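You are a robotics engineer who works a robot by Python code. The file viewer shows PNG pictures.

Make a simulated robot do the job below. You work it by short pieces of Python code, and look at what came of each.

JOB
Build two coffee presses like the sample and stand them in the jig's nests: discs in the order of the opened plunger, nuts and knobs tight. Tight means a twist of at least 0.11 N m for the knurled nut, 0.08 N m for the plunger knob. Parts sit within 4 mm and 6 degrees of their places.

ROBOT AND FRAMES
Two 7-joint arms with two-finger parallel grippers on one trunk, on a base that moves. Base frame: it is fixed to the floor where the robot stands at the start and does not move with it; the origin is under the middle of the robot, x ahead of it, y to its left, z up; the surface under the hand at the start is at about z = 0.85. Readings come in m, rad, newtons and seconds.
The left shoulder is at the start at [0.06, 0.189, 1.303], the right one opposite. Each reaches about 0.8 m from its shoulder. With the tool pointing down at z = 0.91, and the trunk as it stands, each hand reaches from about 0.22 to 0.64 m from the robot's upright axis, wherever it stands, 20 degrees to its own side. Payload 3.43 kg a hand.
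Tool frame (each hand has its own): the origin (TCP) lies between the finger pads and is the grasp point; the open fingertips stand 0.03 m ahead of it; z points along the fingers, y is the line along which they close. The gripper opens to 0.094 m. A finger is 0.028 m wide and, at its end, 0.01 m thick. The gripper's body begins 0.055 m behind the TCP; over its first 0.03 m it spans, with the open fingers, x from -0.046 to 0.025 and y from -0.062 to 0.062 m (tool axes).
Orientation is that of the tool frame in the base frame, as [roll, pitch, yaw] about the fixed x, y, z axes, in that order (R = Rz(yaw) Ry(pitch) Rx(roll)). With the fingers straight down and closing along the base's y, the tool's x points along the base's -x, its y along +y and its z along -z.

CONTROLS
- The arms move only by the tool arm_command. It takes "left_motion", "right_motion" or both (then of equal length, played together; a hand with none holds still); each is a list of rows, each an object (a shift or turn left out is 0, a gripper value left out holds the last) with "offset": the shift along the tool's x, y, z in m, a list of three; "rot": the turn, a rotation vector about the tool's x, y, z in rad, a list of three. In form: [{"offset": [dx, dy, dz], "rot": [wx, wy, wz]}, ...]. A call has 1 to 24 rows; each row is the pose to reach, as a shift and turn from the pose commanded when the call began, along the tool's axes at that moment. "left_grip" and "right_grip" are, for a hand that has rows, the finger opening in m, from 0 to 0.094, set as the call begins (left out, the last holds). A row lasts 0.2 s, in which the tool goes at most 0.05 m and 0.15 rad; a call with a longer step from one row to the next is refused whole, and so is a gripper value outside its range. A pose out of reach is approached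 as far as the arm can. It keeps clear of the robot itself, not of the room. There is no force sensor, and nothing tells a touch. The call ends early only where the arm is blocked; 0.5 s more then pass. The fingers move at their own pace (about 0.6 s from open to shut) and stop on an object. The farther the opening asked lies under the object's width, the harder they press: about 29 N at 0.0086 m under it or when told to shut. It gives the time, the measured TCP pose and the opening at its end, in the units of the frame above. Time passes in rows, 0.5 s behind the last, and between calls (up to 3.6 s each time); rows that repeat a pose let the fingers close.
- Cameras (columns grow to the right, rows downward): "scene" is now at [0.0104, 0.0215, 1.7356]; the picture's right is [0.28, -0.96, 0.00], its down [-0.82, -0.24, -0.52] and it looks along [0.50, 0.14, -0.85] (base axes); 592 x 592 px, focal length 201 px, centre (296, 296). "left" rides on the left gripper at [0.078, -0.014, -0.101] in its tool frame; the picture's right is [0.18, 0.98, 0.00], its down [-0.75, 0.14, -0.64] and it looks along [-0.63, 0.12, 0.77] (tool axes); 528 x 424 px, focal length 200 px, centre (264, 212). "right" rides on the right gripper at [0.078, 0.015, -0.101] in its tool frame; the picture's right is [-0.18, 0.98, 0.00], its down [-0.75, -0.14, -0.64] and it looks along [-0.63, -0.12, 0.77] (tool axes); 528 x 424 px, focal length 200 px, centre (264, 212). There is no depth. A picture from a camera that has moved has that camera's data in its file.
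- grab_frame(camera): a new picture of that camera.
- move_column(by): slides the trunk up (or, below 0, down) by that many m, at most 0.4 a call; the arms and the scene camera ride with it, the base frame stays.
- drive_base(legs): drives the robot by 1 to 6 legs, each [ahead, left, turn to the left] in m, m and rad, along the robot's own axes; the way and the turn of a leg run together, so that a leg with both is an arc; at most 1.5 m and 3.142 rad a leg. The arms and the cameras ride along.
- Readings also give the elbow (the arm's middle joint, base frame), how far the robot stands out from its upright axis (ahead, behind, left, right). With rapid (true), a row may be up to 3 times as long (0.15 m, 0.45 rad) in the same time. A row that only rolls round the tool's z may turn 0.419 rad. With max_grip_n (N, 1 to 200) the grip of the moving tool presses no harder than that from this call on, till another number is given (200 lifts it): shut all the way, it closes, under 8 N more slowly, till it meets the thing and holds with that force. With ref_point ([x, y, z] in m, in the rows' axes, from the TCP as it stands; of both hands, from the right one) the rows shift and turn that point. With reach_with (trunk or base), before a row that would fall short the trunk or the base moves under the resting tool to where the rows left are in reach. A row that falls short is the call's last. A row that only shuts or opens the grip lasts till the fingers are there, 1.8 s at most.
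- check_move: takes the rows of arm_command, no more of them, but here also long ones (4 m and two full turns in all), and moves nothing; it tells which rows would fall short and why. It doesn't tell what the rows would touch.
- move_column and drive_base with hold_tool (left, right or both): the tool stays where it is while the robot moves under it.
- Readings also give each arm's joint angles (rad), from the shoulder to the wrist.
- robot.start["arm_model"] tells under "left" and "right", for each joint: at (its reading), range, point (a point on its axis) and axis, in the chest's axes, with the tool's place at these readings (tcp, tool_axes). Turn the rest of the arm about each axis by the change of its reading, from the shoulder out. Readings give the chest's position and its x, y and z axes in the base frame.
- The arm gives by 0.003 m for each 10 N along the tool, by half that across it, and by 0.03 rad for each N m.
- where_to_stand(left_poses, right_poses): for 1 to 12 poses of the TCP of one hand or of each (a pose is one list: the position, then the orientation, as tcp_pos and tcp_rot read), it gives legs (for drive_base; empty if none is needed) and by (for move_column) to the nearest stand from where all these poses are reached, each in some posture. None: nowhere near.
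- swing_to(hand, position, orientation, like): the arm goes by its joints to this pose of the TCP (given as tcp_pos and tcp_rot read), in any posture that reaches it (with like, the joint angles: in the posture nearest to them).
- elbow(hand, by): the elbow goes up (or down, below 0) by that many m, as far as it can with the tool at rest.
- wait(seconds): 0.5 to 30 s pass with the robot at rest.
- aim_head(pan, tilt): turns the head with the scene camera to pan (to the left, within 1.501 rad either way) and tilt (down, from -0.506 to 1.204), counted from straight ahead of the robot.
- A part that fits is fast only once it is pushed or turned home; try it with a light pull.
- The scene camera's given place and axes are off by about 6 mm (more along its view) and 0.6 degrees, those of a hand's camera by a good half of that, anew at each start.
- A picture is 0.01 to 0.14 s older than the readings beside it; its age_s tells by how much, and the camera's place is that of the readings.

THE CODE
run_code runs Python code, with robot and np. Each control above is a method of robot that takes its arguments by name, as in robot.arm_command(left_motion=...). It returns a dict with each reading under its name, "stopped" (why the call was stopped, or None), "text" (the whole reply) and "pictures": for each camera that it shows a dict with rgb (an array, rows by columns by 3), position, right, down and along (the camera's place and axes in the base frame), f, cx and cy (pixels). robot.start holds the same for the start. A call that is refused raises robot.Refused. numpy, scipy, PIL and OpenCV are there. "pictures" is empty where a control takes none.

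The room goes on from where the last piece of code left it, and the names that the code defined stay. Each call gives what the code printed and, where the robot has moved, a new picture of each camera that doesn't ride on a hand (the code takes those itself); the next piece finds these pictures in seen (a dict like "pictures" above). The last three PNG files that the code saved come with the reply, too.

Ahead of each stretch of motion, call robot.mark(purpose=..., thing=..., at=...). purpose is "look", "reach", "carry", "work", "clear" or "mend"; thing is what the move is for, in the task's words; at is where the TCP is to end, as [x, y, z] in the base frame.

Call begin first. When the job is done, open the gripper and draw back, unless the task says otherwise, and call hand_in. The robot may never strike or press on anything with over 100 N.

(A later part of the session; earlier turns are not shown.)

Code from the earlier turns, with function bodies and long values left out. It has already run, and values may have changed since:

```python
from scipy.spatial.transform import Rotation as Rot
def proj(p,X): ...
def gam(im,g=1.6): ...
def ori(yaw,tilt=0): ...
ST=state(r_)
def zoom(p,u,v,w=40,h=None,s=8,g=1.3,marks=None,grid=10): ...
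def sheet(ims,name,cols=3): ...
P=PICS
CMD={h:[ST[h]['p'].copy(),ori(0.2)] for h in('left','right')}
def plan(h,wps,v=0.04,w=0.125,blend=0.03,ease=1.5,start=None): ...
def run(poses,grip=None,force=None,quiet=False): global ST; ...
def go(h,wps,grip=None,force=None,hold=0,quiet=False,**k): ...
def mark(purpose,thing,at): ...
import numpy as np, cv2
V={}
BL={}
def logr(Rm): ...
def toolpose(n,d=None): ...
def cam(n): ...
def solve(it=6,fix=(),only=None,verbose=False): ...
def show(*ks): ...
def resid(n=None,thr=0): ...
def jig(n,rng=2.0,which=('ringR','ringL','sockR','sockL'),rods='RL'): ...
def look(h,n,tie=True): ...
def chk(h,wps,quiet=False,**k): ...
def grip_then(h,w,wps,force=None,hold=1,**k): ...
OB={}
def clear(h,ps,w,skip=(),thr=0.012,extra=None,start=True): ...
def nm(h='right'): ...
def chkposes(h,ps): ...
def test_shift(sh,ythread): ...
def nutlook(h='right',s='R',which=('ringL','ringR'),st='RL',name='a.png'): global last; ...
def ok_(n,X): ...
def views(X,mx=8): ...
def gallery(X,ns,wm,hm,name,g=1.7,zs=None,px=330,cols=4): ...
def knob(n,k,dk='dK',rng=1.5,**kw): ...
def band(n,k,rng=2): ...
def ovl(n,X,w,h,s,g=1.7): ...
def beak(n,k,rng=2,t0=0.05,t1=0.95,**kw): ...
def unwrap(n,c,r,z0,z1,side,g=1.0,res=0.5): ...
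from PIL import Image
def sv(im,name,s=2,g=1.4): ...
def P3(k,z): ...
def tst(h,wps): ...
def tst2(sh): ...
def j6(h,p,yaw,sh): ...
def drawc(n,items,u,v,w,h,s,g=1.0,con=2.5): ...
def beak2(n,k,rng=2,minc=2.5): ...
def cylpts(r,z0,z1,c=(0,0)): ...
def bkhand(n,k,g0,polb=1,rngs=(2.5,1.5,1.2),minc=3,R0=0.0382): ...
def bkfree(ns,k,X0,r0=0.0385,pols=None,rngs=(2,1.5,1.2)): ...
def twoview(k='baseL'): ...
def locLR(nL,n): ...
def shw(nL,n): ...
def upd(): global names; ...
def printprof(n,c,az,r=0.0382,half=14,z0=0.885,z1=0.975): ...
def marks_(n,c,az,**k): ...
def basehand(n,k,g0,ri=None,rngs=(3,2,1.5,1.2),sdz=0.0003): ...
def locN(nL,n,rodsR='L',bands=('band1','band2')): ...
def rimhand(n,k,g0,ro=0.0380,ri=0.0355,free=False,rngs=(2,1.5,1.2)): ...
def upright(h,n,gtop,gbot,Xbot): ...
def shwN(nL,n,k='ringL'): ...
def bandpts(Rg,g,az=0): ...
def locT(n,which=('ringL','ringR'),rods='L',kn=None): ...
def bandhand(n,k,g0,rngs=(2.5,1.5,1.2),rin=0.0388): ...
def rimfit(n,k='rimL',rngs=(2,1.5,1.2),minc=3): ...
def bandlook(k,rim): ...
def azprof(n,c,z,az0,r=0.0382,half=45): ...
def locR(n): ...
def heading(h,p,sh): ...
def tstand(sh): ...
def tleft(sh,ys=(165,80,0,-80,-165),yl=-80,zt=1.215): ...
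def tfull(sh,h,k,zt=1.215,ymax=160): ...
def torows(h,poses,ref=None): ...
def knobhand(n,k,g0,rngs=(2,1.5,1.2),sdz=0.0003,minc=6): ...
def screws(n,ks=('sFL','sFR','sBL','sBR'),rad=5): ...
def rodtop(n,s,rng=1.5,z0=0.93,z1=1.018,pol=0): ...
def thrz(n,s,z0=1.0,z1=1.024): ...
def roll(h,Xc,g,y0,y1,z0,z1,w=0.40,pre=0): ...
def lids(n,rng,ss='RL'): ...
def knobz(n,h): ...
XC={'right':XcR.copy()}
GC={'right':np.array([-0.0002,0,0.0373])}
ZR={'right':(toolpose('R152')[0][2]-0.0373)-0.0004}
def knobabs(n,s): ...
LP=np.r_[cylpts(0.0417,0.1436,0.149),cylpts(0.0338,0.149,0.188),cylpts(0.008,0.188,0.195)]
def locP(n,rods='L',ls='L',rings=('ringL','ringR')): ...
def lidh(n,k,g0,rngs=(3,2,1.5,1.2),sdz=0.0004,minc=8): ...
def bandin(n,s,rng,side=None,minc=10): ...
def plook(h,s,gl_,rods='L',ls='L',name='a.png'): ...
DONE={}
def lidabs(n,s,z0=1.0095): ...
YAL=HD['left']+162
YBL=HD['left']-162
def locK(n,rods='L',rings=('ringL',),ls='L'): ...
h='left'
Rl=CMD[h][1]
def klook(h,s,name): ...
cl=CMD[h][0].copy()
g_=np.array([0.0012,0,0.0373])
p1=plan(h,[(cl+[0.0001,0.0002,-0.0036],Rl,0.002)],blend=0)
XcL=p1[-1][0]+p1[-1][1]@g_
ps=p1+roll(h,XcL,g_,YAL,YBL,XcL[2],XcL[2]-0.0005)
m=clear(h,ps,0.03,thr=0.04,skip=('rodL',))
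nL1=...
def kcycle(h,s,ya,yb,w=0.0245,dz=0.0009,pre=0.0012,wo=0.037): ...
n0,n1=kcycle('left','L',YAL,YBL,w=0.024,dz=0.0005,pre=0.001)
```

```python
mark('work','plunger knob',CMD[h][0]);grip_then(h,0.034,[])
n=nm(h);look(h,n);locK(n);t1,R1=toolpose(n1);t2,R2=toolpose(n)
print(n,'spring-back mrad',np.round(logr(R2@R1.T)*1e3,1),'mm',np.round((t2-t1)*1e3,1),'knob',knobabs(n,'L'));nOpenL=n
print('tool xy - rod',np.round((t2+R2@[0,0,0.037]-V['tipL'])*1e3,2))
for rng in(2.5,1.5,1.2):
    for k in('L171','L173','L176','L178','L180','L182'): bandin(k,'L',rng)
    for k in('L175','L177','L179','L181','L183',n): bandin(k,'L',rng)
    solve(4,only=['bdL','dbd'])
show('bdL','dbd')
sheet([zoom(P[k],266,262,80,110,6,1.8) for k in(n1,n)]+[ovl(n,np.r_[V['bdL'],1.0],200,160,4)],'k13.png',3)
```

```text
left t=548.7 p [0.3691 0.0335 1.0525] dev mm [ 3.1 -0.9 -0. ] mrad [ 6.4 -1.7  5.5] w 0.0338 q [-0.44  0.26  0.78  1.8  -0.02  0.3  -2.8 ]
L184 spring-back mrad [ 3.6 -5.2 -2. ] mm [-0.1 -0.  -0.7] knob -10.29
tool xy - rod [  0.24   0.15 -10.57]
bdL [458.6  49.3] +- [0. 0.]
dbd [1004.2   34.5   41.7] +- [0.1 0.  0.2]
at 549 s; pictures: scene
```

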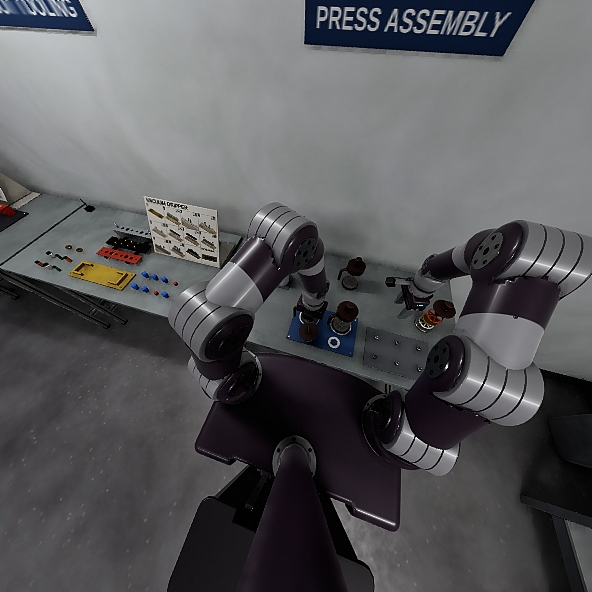

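```python
import inspect
h='left'
mark('work','plunger knob',CMD[h][0])
n0,n1=kcycle('left','L',YAL,YBL,w=0.024,dz=0,pre=0.0008)
print('knob',knobabs(n0,'L'),knobabs(n1,'L'))
print(ST['left'])
sv(P[n1]['rgb'] if 'rgb' in P[n1] else P[n1]['im'],'k6.png')
```

```text
left t=556.9 p [0.3699 0.0319 1.0539] dev mm [ 3.9 -2.5  1.2] mrad [ 1.6 -0.2  6.5] w 0.0287 q [-0.43  0.25  0.77  1.81 -0.    0.31 -2.82]
L185 L186 tool z open 1053.90  after stroke 1053.38  cmd 1052.72 mrad [-0.5 -0.8  6.8] xy [ 0.3 -0.5] [0.2 0.1]
knob -8.86 -10.65
{'p': array([0.3699, 0.0319, 1.0539]), 'R': array([[ 0.9942, -0.1078,  0.0002],
       [-0.1078, -0.9942,  0.0016],
       [ 0.    , -0.0016, -1.    ]]), 'w': 0.0287, 'q': array([-0.433,  0.253,  0.773,  1.806, -0.002,  0.307, -2.817]), 'elbow': array([0.2599, 0.0819, 1.5065])}
at 557 s; pictures: scene, k6.png
```

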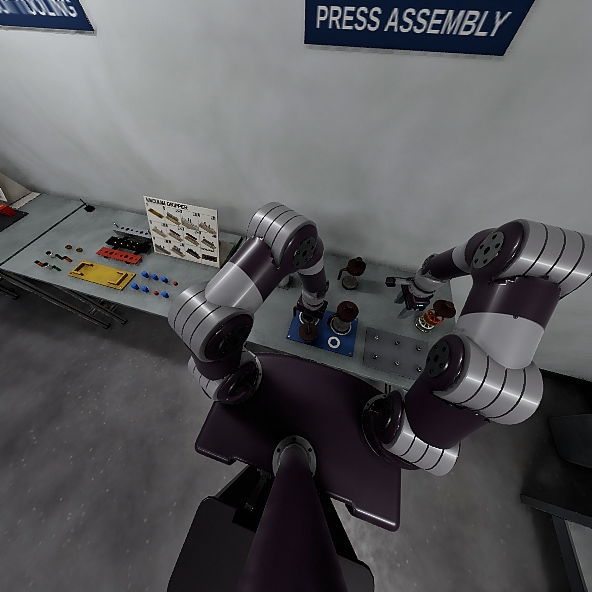

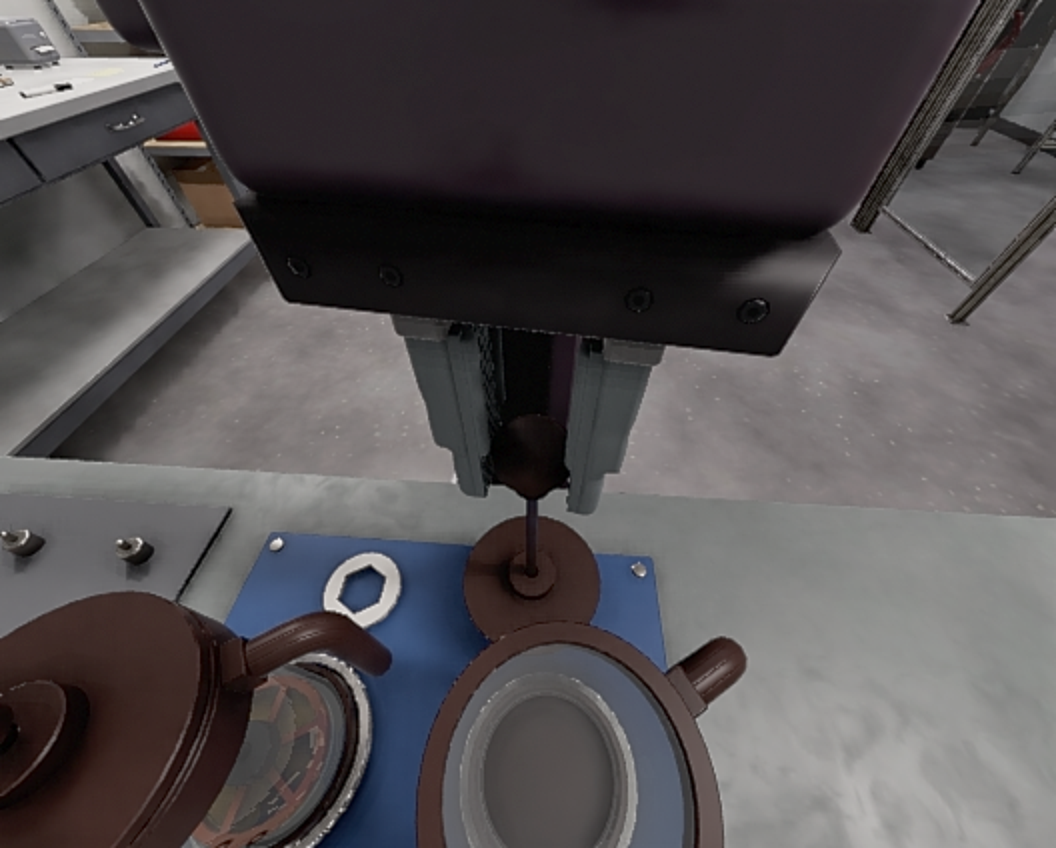

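```python
mark('work','plunger knob',CMD[h][0])
grip_then(h,0.034,[])
n=nm(h);look(h,n);locK(n)
t,Rt=toolpose(n);print(n,t,np.round(logr(Rt@CMD[h][1].T)*1e3,1),'knob',knobabs(n,'L'),'prev',knobabs('L184','L'),toolpose('L184')[0])
nOpen=n
key='rgb' if 'rgb' in P[n] else 'im'
ims=[]
for m in ['L183','L186','L184',n]:
    a=P[m][key][195:285,225:310]
    ims.append(np.array(Image.fromarray(gam(a,2.0)).resize((85*6,90*6),Image.BICUBIC)))
sheet(ims,'k7.png',2)
```

```text
left t=557.4 p [0.3696 0.032  1.0542] dev mm [ 3.6 -2.4  1.5] mrad [-0.6  0.1 -0.5] w 0.0334 q [-0.43  0.25  0.77  1.81 -0.    0.31 -2.83]
L187 [0.3694 0.0333 1.0537] [-0.7 -0.2 -0.6] knob -9.77 prev -10.29 [0.3697 0.0331 1.0528]
at 557 s; pictures: scene, k7.png
```

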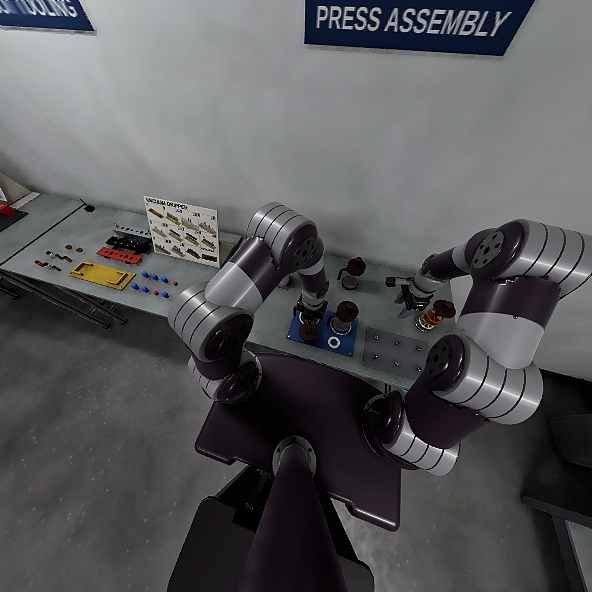

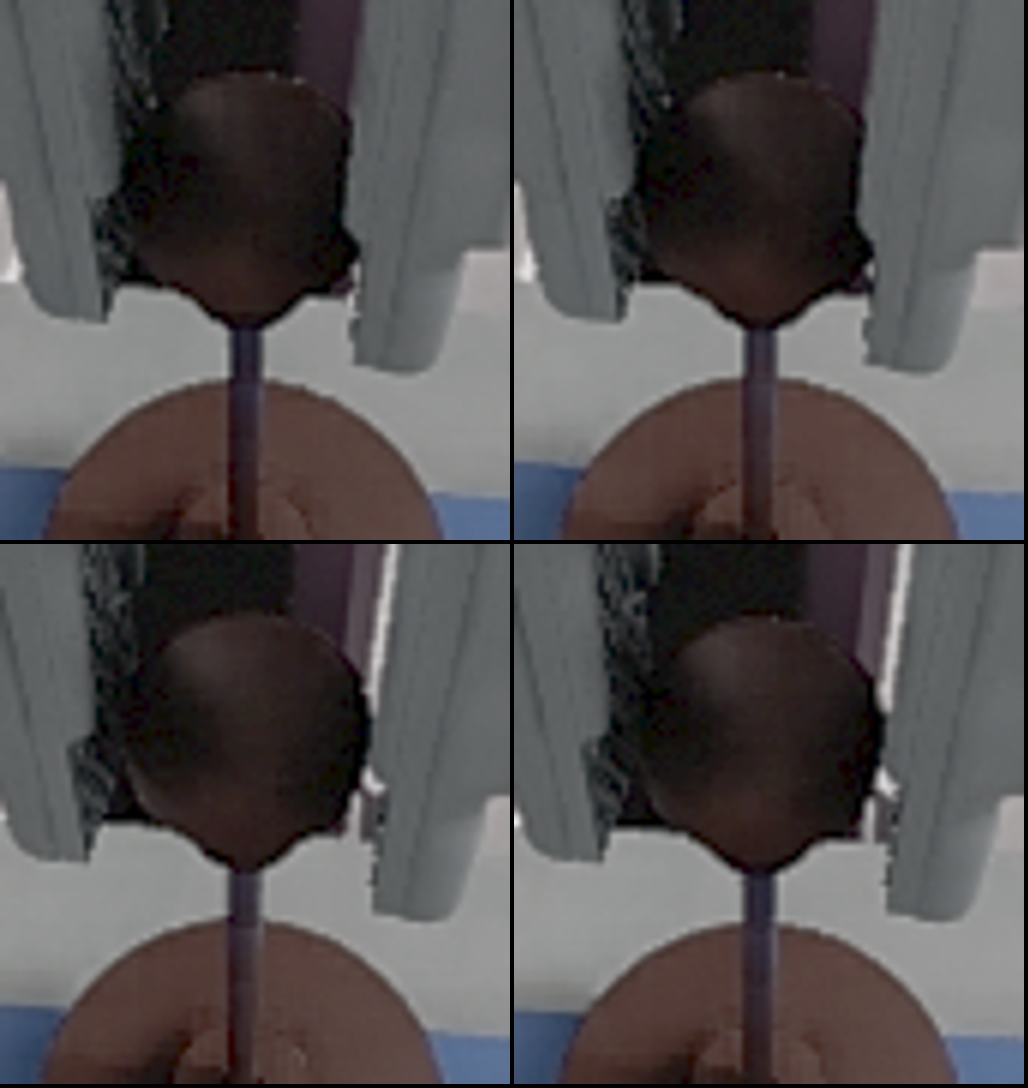

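```python
DONEK={'L':True}
for k in ['rodL','stackL','nutL2','lidL','hubL','sockL']: OB.pop(k,None)
off=toolpose(nOpen)[0]-CMD[h][0];print('off',off*1e3)
p0,R0_=CMD[h][0].copy(),CMD[h][1].copy()
tg=np.r_[V['bdL'][:2]-off[:2],1.208]
wps=[(p0+[0,0,0.012],R0_,0.006),(p0+[-0.006,0,0.08],R0_,0.035),(np.r_[p0[:2]+[-0.003,0],1.213],R0_,0.035),(tg,R0_,0.03)]
ps=plan(h,wps,blend=0.012)
print(len(ps));clear(h,ps,0.0287,extra=LP,thr=0.02);chk(h,wps,blend=0.012)
print(LP.min(0),LP.max(0))
for p_,R_ in ps: print(np.round(p_,4))
```

```text
off [ 3.4309 -1.1102  0.9455]
11
clear: {'load-floor': (np.float64(-0.6), 0), 'load-ringL': (np.float64(12.5), 0), 'load-baseLn': (np.float64(18.9), 0), 'load-bkL': (np.float64(7.0), 10), 'load-hL': (np.float64(18.5), 9)}
11 rows: every row is in reach
[-0.0417 -0.0417  0.1436] [0.0417 0.0417 0.195 ]
[0.366  0.0344 1.0547]
[0.366  0.0344 1.0605]
[0.3652 0.0344 1.0739]
[0.3622 0.0344 1.1076]
[0.3604 0.0344 1.1414]
[0.3616 0.0344 1.1753]
[0.3642 0.0347 1.2077]
[0.3884 0.0388 1.2116]
[0.417  0.0438 1.2101]
[0.4456 0.0488 1.2085]
[0.4552 0.0504 1.208 ]
at 557 s; pictures: scene
```

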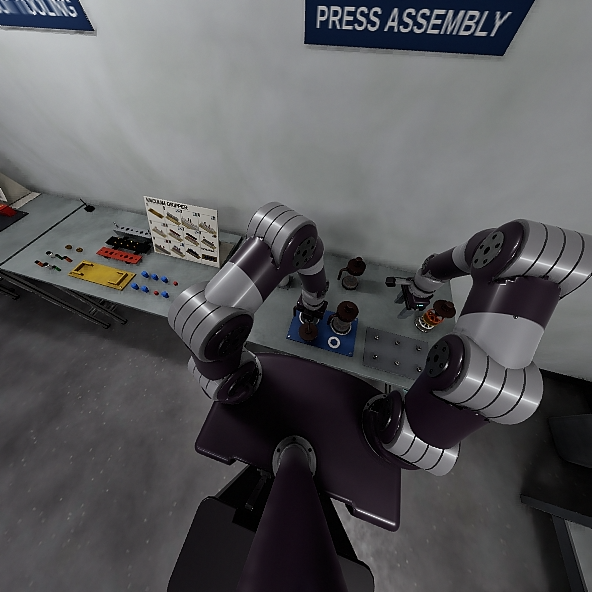

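```python
R1=ori(YBL+12)
Rm_=Rot.from_matrix(R0_);
wps=[(p0+[0,0,0.012],R0_,0.006),(p0+[-0.006,0,0.08],ori(YBL+5),0.035),(np.r_[p0[:2]+[-0.003,0],1.213],R1,0.035),(tg,R1,0.03)]
if chk(h,wps,blend=0.012):
    mark('carry','plunger with lid into the beaker',np.r_[tg[:2],1.06])
    grip_then(h,0.0205,wps,hold=2,blend=0.012)
    n=nm(h);look(h,n)
    sv(P[n][key],'l1.png')
```

```text
11 rows: every row is in reach
left t=560.8 p [0.458  0.0491 1.2099] dev mm [ 2.8 -1.4  1.9] mrad [-0.6 -0.1 -1.9] w 0.0284 q [-0.3   0.2   0.45  1.62  0.    0.87 -2.75]
at 561 s; pictures: scene, l1.png
```

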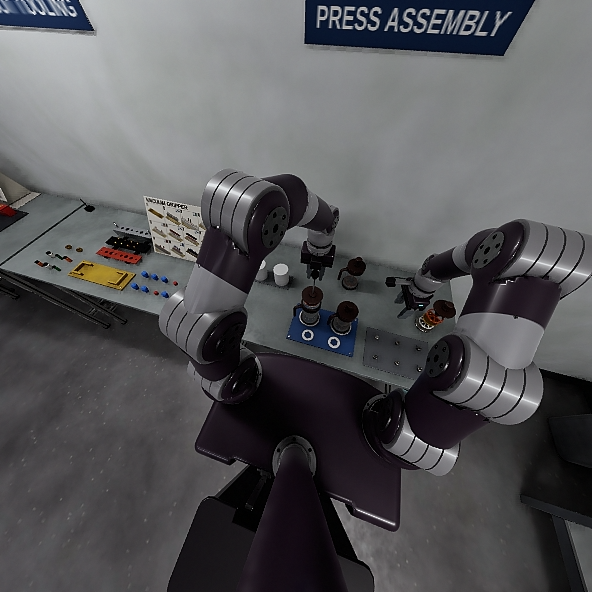

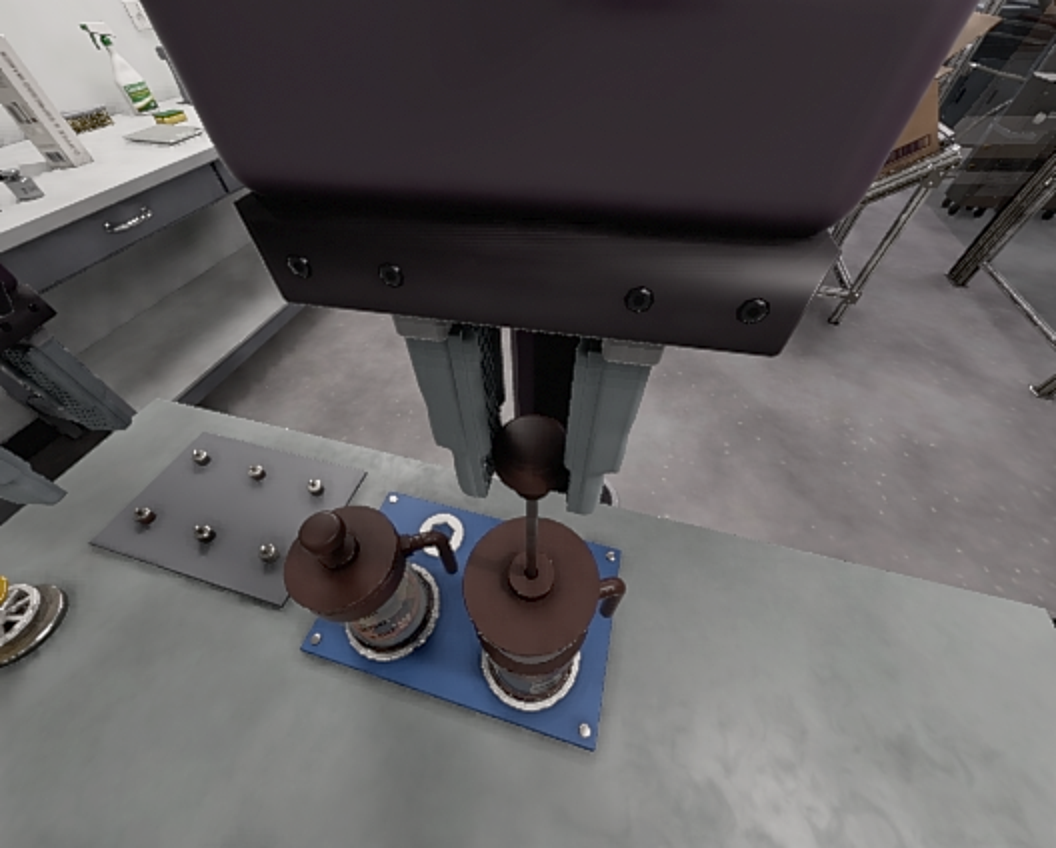

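```python
def locQ(n):
    for rng in(3,2,1.5):
        o=screws(n);jig(n,rng,which=('ringL','ringR'),rods='')
        for k in ('ringL','ringR'): BL.pop((n,k+'i','e'),None)
        solve(4,only=['d_'+n])
    return o
def pmeas(n,s,g0,name):
    print(locQ(n));resid(n)
    g=lidh(n,'hl'+n,g0);t,Rt=toolpose(n);Xl=t+Rt@g;c=P[n]['cmd'][h]
    print(n,'lid top - band top mm',np.round((Xl-np.r_[V['bd'+s],1.005])*1e3,2),' true-cmd',np.round((t-c[0])*1e3,2),'mrad',np.round(logr(Rt@c[1].T)*1e3,1))
    it=[(Xl,0.042,(255,0,0)),(np.r_[V['bd'+s],1.0045],0.0417,(0,255,0)),(np.r_[V['bd'+s],1.0045],0.0345,(0,255,255))]
    u=proj(cam(n),Xl);sheet([drawc(n,it,u[0],u[1]+12,120,130,7,con=2)],name,1);return g,Xl[:2]-V['bd'+s]
t,Rt=toolpose(nOpen);g0=Rt.T@(np.r_[V['ldL'][:2],V['dLid'][0]]-t);print('g0',g0)
gl,dl=pmeas(n,'L',g0,'l2.png')
```

```text
g0 [-0.0002  0.0003  0.144 ]
[('sBL', array([ 0.3, -0.1]))]
('L188', 'cmd', 'c') 6 rms 1.19 [ 2.4 -1.2  0.5 -0.4 -0.6 -0.5]
('L188', 'sBL', 'pt') 2 rms 0.46 [-0.6  0.2]
('L188', 'ringLo', 'e') 36 rms 0.60 
('L188', 'ringRo', 'e') 47 rms 0.97 
hlL188 [  0.1   0.1 144.1] +- [0.3 0.2 0.4]
('L188h', 'ff', 'e') 38 rms 0.60 
L188 lid top - band top mm [-0.09 -0.55 59.46]  true-cmd [ 2.93 -1.44  0.54] mrad [-1.3 -1.8 -1.6]
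at 561 s; pictures: l2.png
```

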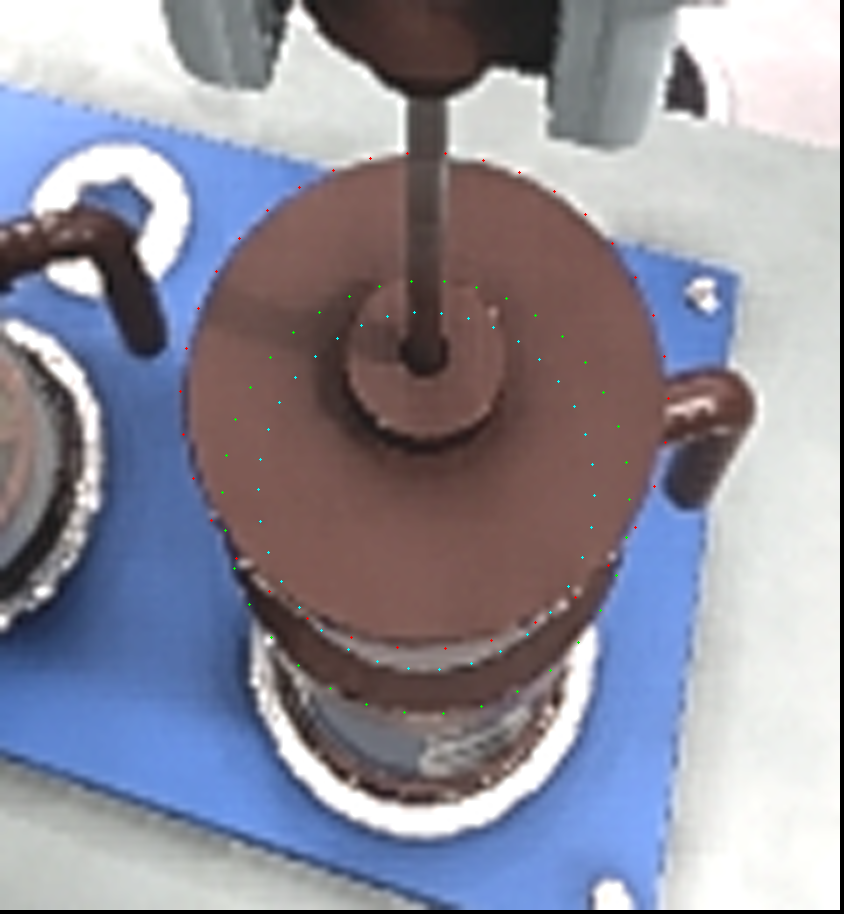

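```python
mark('carry','plunger with lid into the beaker',np.r_[tg[:2],1.06])
go(h,[(CMD[h][0]+np.r_[-dl,-0.0125],R1,0.008)])
n=nm(h);look(h,n);gl,dl=pmeas(n,'L',gl,'l3.png')
```

```text
left t=561.6 p [0.4576 0.0488 1.1943] dev mm [ 2.3 -2.2 -1.2] mrad [ 1.5  1.1 -1.9] w 0.0284 q [-0.3   0.22  0.46  1.62  0.    0.84 -2.75]
[('sFL', array([-0.,  0.])), ('sBL', array([ 0.1, -0.1])), ('sBR', array([ 0.4, -0.5]))]
('L189', 'cmd', 'c') 6 rms 1.30 [ 2.7 -1.6 -0.5 -0.  -0.  -0.5]
('L189', 'sFL', 'pt') 2 rms 0.01 [ 0. -0.]
('L189', 'sBL', 'pt') 2 rms 0.19 [-0.2  0.2]
('L189', 'sBR', 'pt') 2 rms 0.86 [-0.7  1. ]
('L189', 'ringLo', 'e') 36 rms 0.56 
('L189', 'ringRo', 'e') 46 rms 0.94 
hlL189 [  0.1   0.1 144.2] +- [0.3 0.2 0.4]
('L189h', 'ff', 'e') 38 rms 0.42 
L189 lid top - band top mm [-0.04 -0.34 45.81]  true-cmd [ 3.21 -1.89 -0.54] mrad [-0.1 -0.1 -1.5]
at 562 s; pictures: scene, l3.png
```

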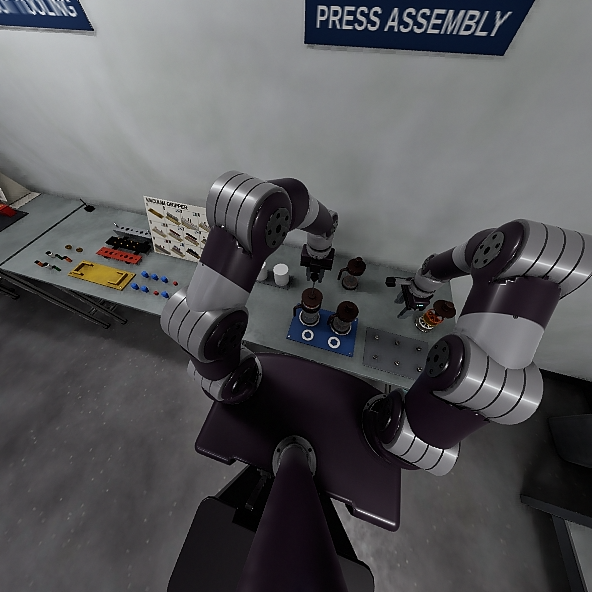

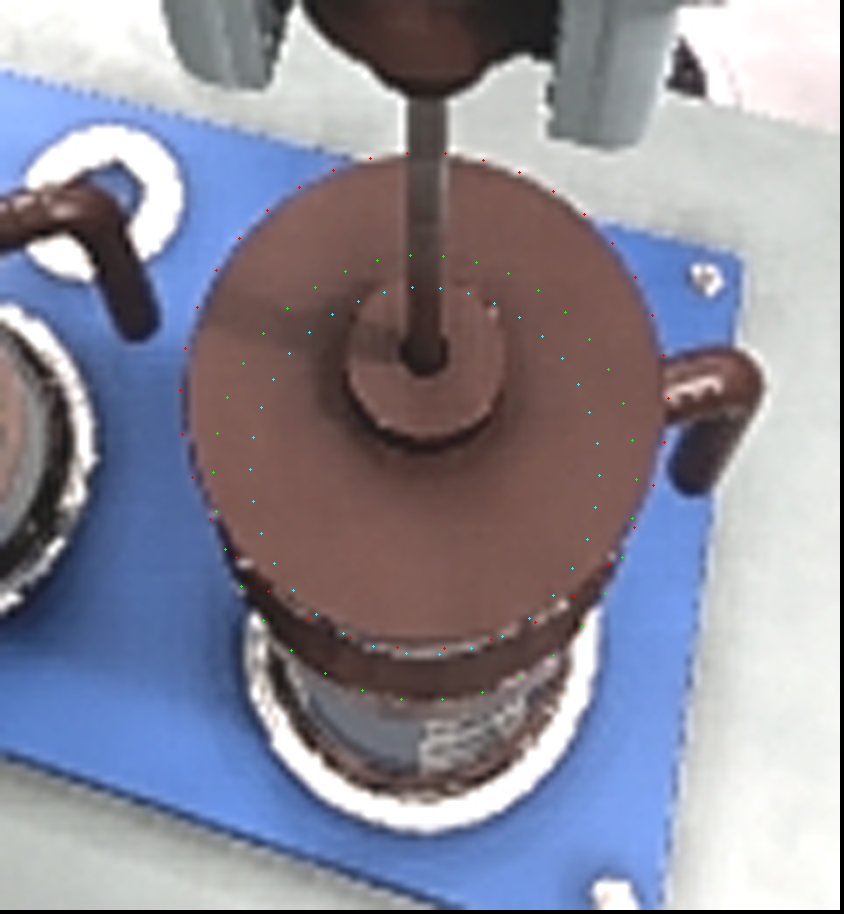

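```python
go(h,[(CMD[h][0]+np.r_[-dl,-0.0155],R1,0.004)])
n=nm(h);look(h,n);gl,dl=pmeas(n,'L',gl,'l4.png')
```

```text
left t=562.9 p [0.4595 0.0485 1.1819] dev mm [ 4.2 -2.8  1.9] mrad [ 1.6  0.1 -1.9] w 0.0284 q [-0.3   0.24  0.48  1.62  0.    0.8  -2.75]
[('sBR', array([-0. , -0.4]))]
('L190', 'cmd', 'c') 6 rms 1.65 [ 3.1 -2.2  1.  -0.2 -0.2 -0.7]
('L190', 'sFL', 'pt') 2 rms 0.44 [0.2 0.6]
('L190', 'sBL', 'pt') 2 rms 0.55 [-0.7  0.4]
('L190', 'sBR', 'pt') 2 rms 0.53 [0.  0.7]
('L190', 'ringLo', 'e') 37 rms 0.42 
('L190', 'ringRo', 'e') 47 rms 0.96 
hlL190 [ -0.2   0.  144.3] +- [0.3 0.2 0.4]
('L190h', 'ff', 'e') 37 rms 0.95 
L190 lid top - band top mm [ 0.32 -0.8  31.87]  true-cmd [ 3.75 -2.68  1.14] mrad [-0.6 -0.6 -2.1]
at 563 s; pictures: scene, l4.png
```

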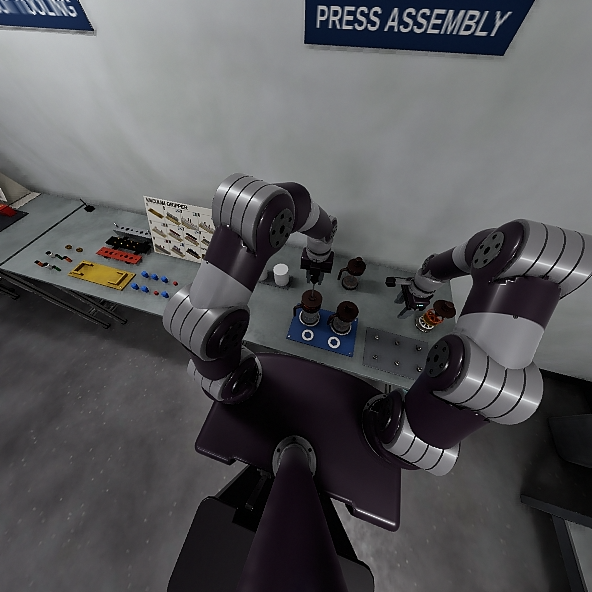

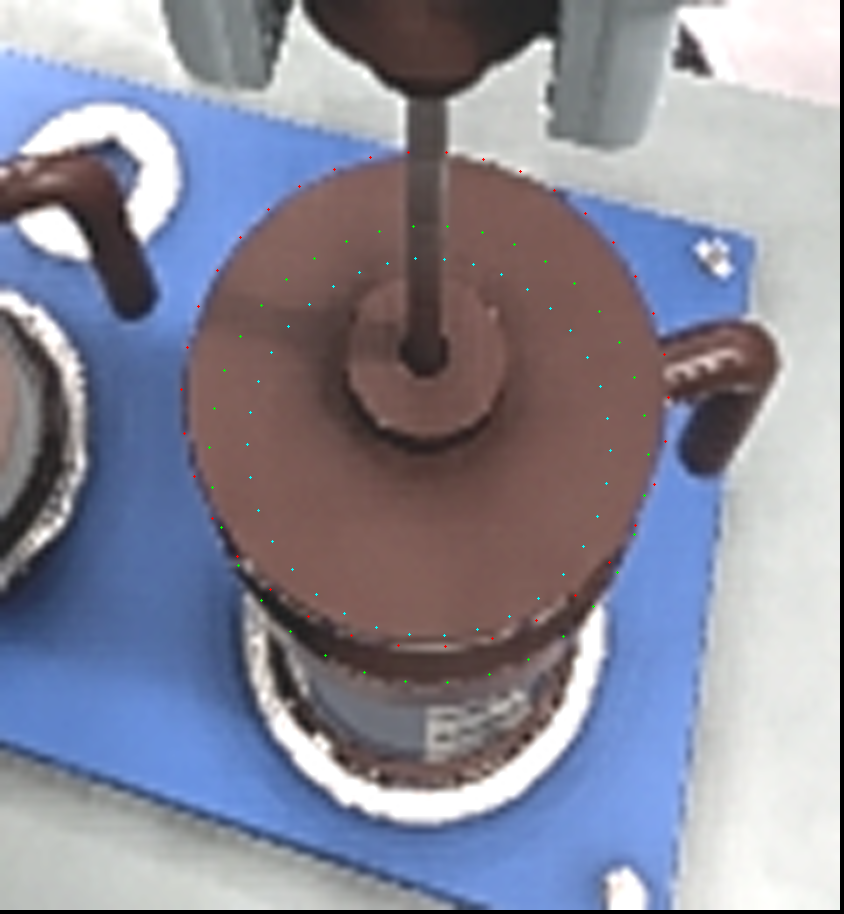

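```python
go(h,[(CMD[h][0]+np.r_[-dl*0.8,-0.036],R1,0.006)])
n=nm(h);look(h,n);locQ(n);print('lid abs',lidabs(n,'L'));t,Rt=toolpose(n);print('tool',t,np.round((t-CMD[h][0])*1e3,2),np.round((t[:2]-V['bdL'])*1e3,2))
sv(P[n]['rgb'][170:400,150:380],'l5.png',4)
```

```text
left t=564.9 p [0.4583 0.0506 1.1454] dev mm [ 3.2 -1.4  1.4] mrad [-2.6 -0.2 -3.9] w 0.0284 q [-0.29  0.28  0.53  1.63  0.    0.69 -2.76]
lid abs [-0.46  0.2   7.01]
tool [0.4581 0.0504 1.1451] [ 3.03 -1.58  1.11] [-0.53  1.07]
at 565 s; pictures: scene, l5.png
```

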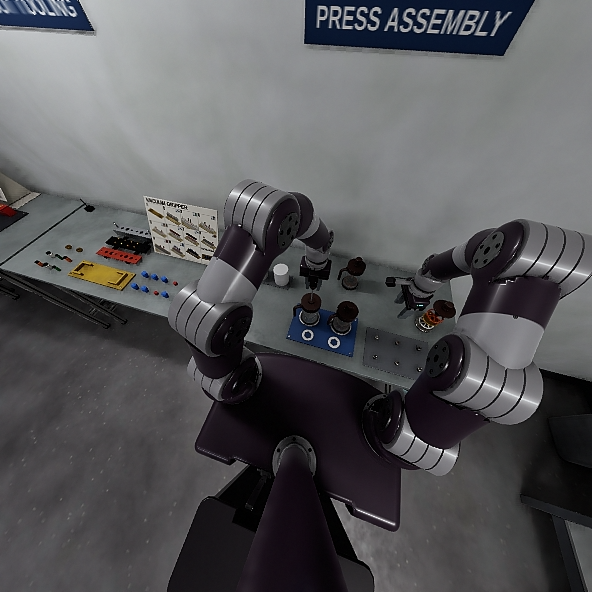

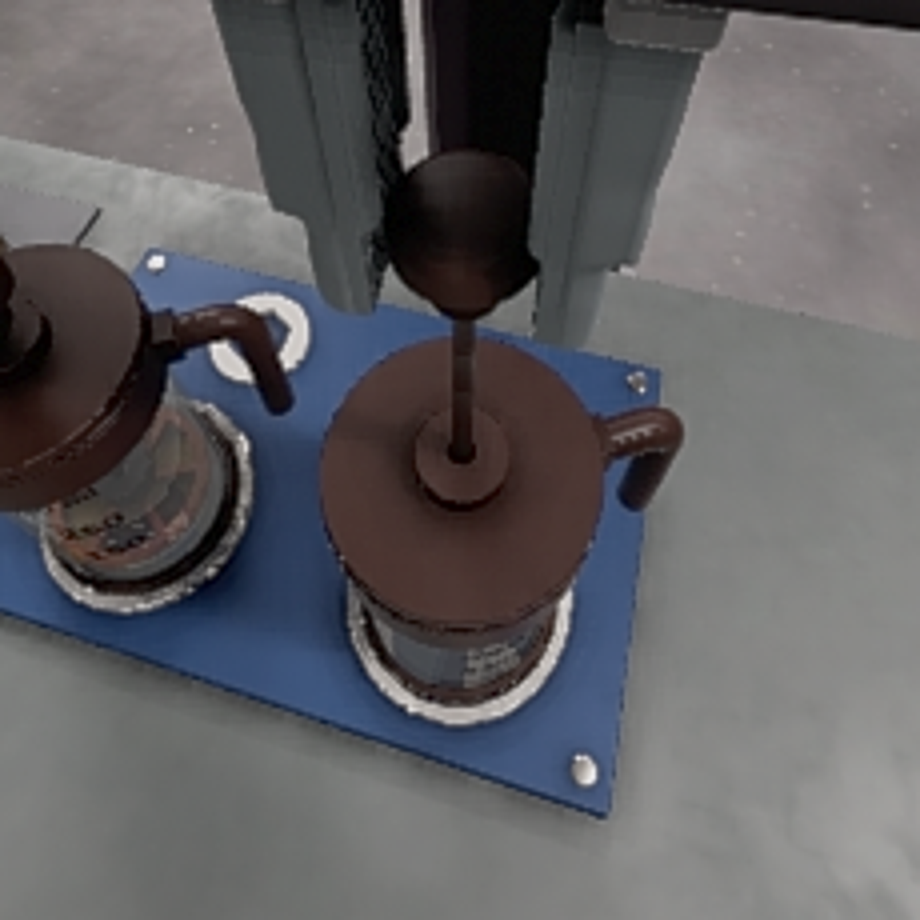

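```python
pxy=CMD[h][0][:2]+[0.0002,-0.0006]
go(h,[(np.r_[pxy,1.072],R1,0.015),(np.r_[pxy,1.0615],R1,0.004)],blend=0)
n=nm(h);look(h,n);locQ(n);print('lid abs',lidabs(n,'L'));t,Rt=toolpose(n);print('tool',t,np.round((t-CMD[h][0])*1e3,2),np.round((t[:2]-V['bdL'])*1e3,2))
sv(P[n]['rgb'][170:424,120:410],'l6.png',3)
```

```text
left t=566.9 p [0.458  0.0492 1.0627] dev mm [ 2.7 -2.2  1.2] mrad [4.4 2.4 4.1] w 0.0284 q [-0.3   0.45  0.62  1.57 -0.01  0.51 -2.74]
lid abs [0.49 0.04 5.14]
tool [0.4586 0.0493 1.0629] [ 3.35 -2.09  1.36] [-0.01 -0.05]
at 567 s; pictures: scene, l6.png
```

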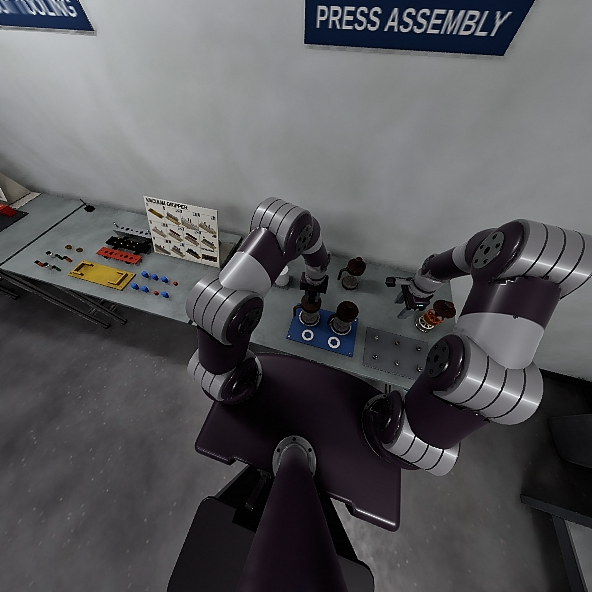

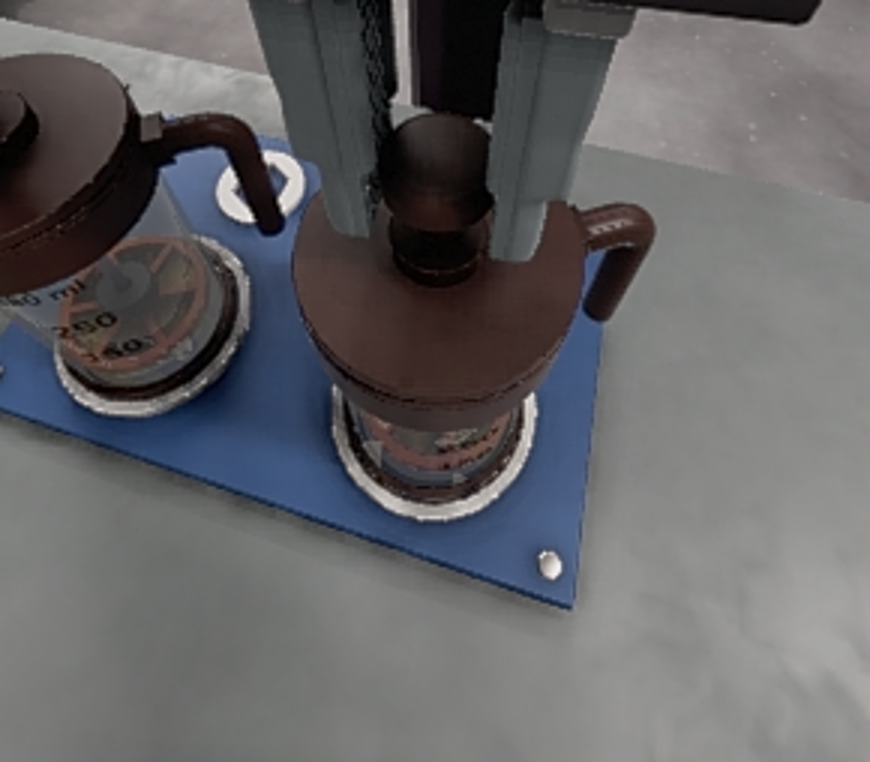

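```python
mark('work','plunger',np.r_[pxy,1.059])
go(h,[(np.r_[pxy,1.059],R1,0.002)])
n=nm(h);look(h,n);locQ(n);print('lid abs',lidabs(n,'L'));t,Rt=toolpose(n);print('tool',t,np.round((t-CMD[h][0])*1e3,2),np.round((t[:2]-V['bdL'])*1e3,2))
sv(P[n]['rgb'][170:424,120:410],'l7.png',3)
```

```text
left t=567.4 p [0.4579 0.049  1.0625] dev mm [ 2.6 -2.4  3.5] mrad [4.6 0.4 6.1] w 0.0284 q [-0.3   0.45  0.62  1.57 -0.01  0.51 -2.74]
lid abs [-0.45 -0.14  5.62]
tool [0.4585 0.0491 1.0627] [ 3.24 -2.26  3.68] [-0.12 -0.22]
at 567 s; pictures: scene, l7.png
```

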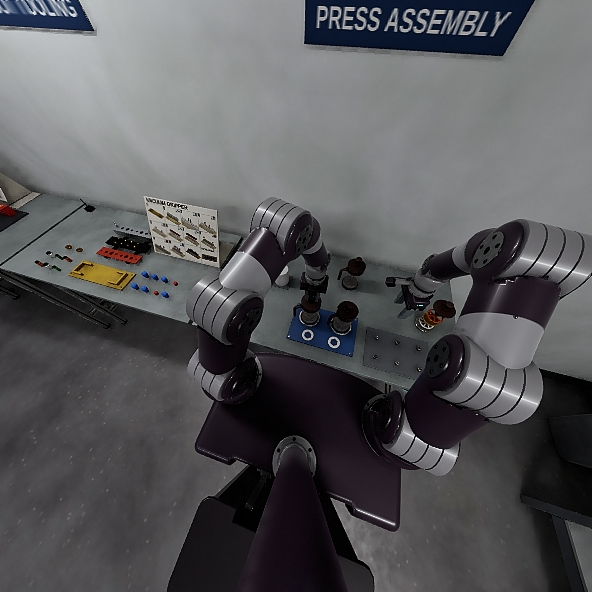

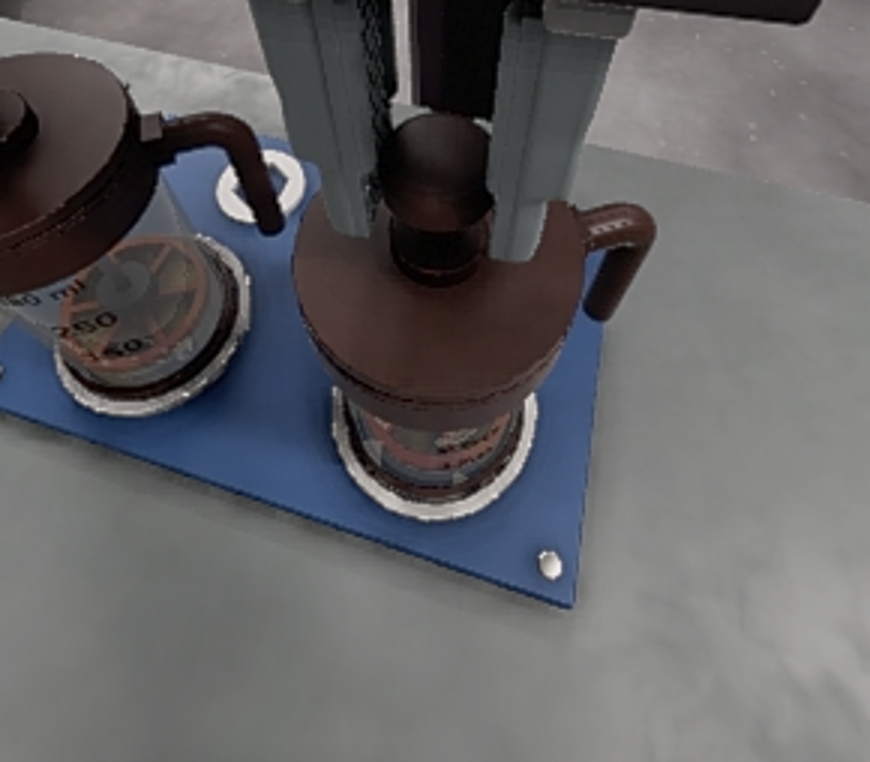

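```python
def camL(p,Rm):
    c=p+Rm@np.array([0.078,-0.014,-0.101]);return c,Rm@np.array([0.18,0.98,0]),Rm@np.array([-0.75,0.14,-0.64]),Rm@np.array([-0.63,0.12,0.77])
def pj(c,X):
    d=np.array(X)-c[0];return np.round(np.array([264+200*d@c[1]/(d@c[3]),212+200*d@c[2]/(d@c[3])])).astype(int)
pts={'Lk':np.r_[V['bdL'],1.052],'Lb':np.r_[V['bdL'],0.86],'Rk':np.r_[V['bdR'],1.052],'Rb':np.r_[V['bdR'],0.86],'Sk':[0.7137,-0.1046,1.046],'Sb':[0.7137,-0.1046,0.851]}
for p_,yw in [((0.47,0.19,1.13),YBL+50),((0.45,0.19,1.12),YBL+70),((0.42,0.19,1.12),YBL+100),((0.40,0.18,1.12),YBL+140),((0.38,0.17,1.12),YBL+170),((0.36,0.15,1.12),YBL+186),((0.50,0.18,1.12),YBL+30)]:
    c=camL(np.array(p_),ori(yw));print(p_,round(yw),{k:tuple(pj(c,x)) for k,x in pts.items()})
```

```text
(0.47, 0.19, 1.13) -137 {'Lk': (np.int64(319), np.int64(240)), 'Lb': (np.int64(299), np.int64(171)), 'Rk': (np.int64(360), np.int64(287)), 'Rb': (np.int64(331), np.int64(214)), 'Sk': (np.int64(553), np.int64(224)), 'Sb': (np.int64(446), np.int64(158))}
(0.45, 0.19, 1.12) -117 {'Lk': (np.int64(299), np.int64(252)), 'Lb': (np.int64(287), np.int64(179)), 'Rk': (np.int64(315), np.int64(303)), 'Rb': (np.int64(300), np.int64(228)), 'Sk': (np.int64(472), np.int64(280)), 'Sb': (np.int64(406), np.int64(205))}
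(0.42, 0.19, 1.12) -87 {'Lk': (np.int64(267), np.int64(258)), 'Lb': (np.int64(266), np.int64(184)), 'Rk': (np.int64(248), np.int64(307)), 'Rb': (np.int64(253), np.int64(232)), 'Sk': (np.int64(367), np.int64(318)), 'Sb': (np.int64(340), np.int64(246))}
(0.4, 0.18, 1.12) -47 {'Lk': (np.int64(209), np.int64(248)), 'Lb': (np.int64(229), np.int64(175)), 'Rk': (np.int64(145), np.int64(285)), 'Rb': (np.int64(183), np.int64(209)), 'Sk': (np.int64(244), np.int64(330)), 'Sb': (np.int64(249), np.int64(260))}
(0.38, 0.17, 1.12) -17 {'Lk': (np.int64(171), np.int64(230)), 'Lb': (np.int64(206), np.int64(160)), 'Rk': (np.int64(57), np.int64(241)), 'Rb': (np.int64(134), np.int64(168)), 'Sk': (np.int64(150), np.int64(319)), 'Sb': (np.int64(180), np.int64(247))}
(0.36, 0.15, 1.12) -1 {'Lk': (np.int64(164), np.int64(223)), 'Lb': (np.int64(203), np.int64(154)), 'Rk': (np.int64(21), np.int64(208)), 'Rb': (np.int64(119), np.int64(142)), 'Sk': (np.int64(100), np.int64(307)), 'Sb': (np.int64(147), np.int64(233))}
(0.5, 0.18, 1.12) -157 {'Lk': (np.int64(332), np.int64(239)), 'Lb': (np.int64(307), np.int64(167)), 'Rk': (np.int64(404), np.int64(276)), 'Rb': (np.int64(358), np.int64(200)), 'Sk': (np.int64(669), np.int64(137)), 'Sb': (np.int64(482), np.int64(95))}
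at 567 s; pictures: none, as the robot has not moved
```

```python
OB['knL']=(V['bdL'][0],V['bdL'][1],0.0145,1.053);OB['bkL']=(V['bdL'][0],V['bdL'][1],0.042,1.011);OB['hubLL']=(V['bdL'][0],V['bdL'][1],0.0135,1.02)
for p_,yw in [((0.46,0.19,1.15),YBL+12),((0.46,0.20,1.15),YBL+22),((0.44,0.20,1.15),YBL+25),((0.43,0.20,1.14),YBL+22),((0.45,0.21,1.16),YBL+20)]:
    c=camL(np.array(p_),ori(yw));print(p_,round(yw),{k:tuple(int(a) for a in (np.array([528,424])-pj(c,x))) for k,x in pts.items()})
wps=[(np.r_[pxy,1.105],R1,0.02),(np.array([0.46,0.20,1.15]),ori(YBL+20),0.04)]
ps=plan(h,wps,blend=0.015);clear(h,ps,0.06,thr=0.02);chk(h,wps,blend=0.015)
```

```text
(0.46, 0.19, 1.15) -175 {'Lk': (147, 244), 'Lb': (193, 296), 'Rk': (45, 218), 'Rb': (125, 277), 'Sk': (-403, 582), 'Sb': (-11, 462)}
(0.46, 0.2, 1.15) -165 {'Lk': (156, 225), 'Lb': (196, 282), 'Rk': (76, 190), 'Rb': (140, 254), 'Sk': (-250, 404), 'Sb': (8, 391)}
(0.44, 0.2, 1.15) -162 {'Lk': (148, 232), 'Lb': (192, 287), 'Rk': (73, 191), 'Rb': (138, 255), 'Sk': (-262, 398), 'Sb': (0, 388)}
(0.43, 0.2, 1.14) -165 {'Lk': (132, 239), 'Lb': (185, 294), 'Rk': (49, 198), 'Rb': (126, 263), 'Sk': (-374, 465), 'Sb': (-25, 417)}
(0.45, 0.21, 1.16) -167 {'Lk': (144, 236), 'Lb': (189, 289), 'Rk': (63, 202), 'Rb': (132, 262), 'Sk': (-278, 437), 'Sb': (-2, 407)}
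clear: {'finger-knL': (np.float64(13.2), 0), 'finger-hubLL': (np.float64(18.0), 0)}
8 rows: every row is in reach
at 567 s; pictures: scene
```

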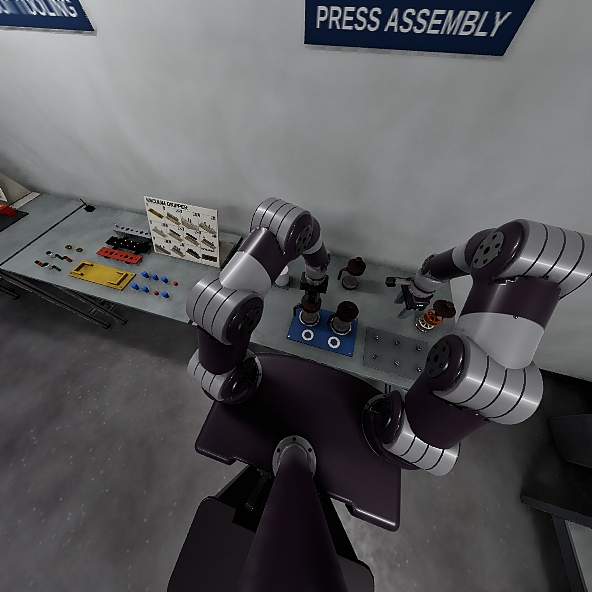

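```python
wps=[(np.r_[pxy,1.105],R1,0.02),(np.array([0.46,0.19,1.135]),ori(YBL+18),0.04)]
mark('clear','left coffee press',wps[-1][0])
grip_then(h,0.055,wps,hold=2,blend=0.015)
DONE['L']=True
n=nm(h);look(h,n);sv(P[n]['rgb'],'f1.png',2)
sv(P[n]['rgb'][150:350,10:260],'f2.png',4,g=1.6)
```

```text
left t=570.0 p [0.4637 0.1887 1.1342] dev mm [ 3.7 -1.3 -0.8] mrad [1.4 1.3 6.3] w 0.0554 q [ 0.07  0.28  0.55  1.66 -0.    0.65 -3.01]
at 570 s; pictures: scene, f1.png, f2.png
```

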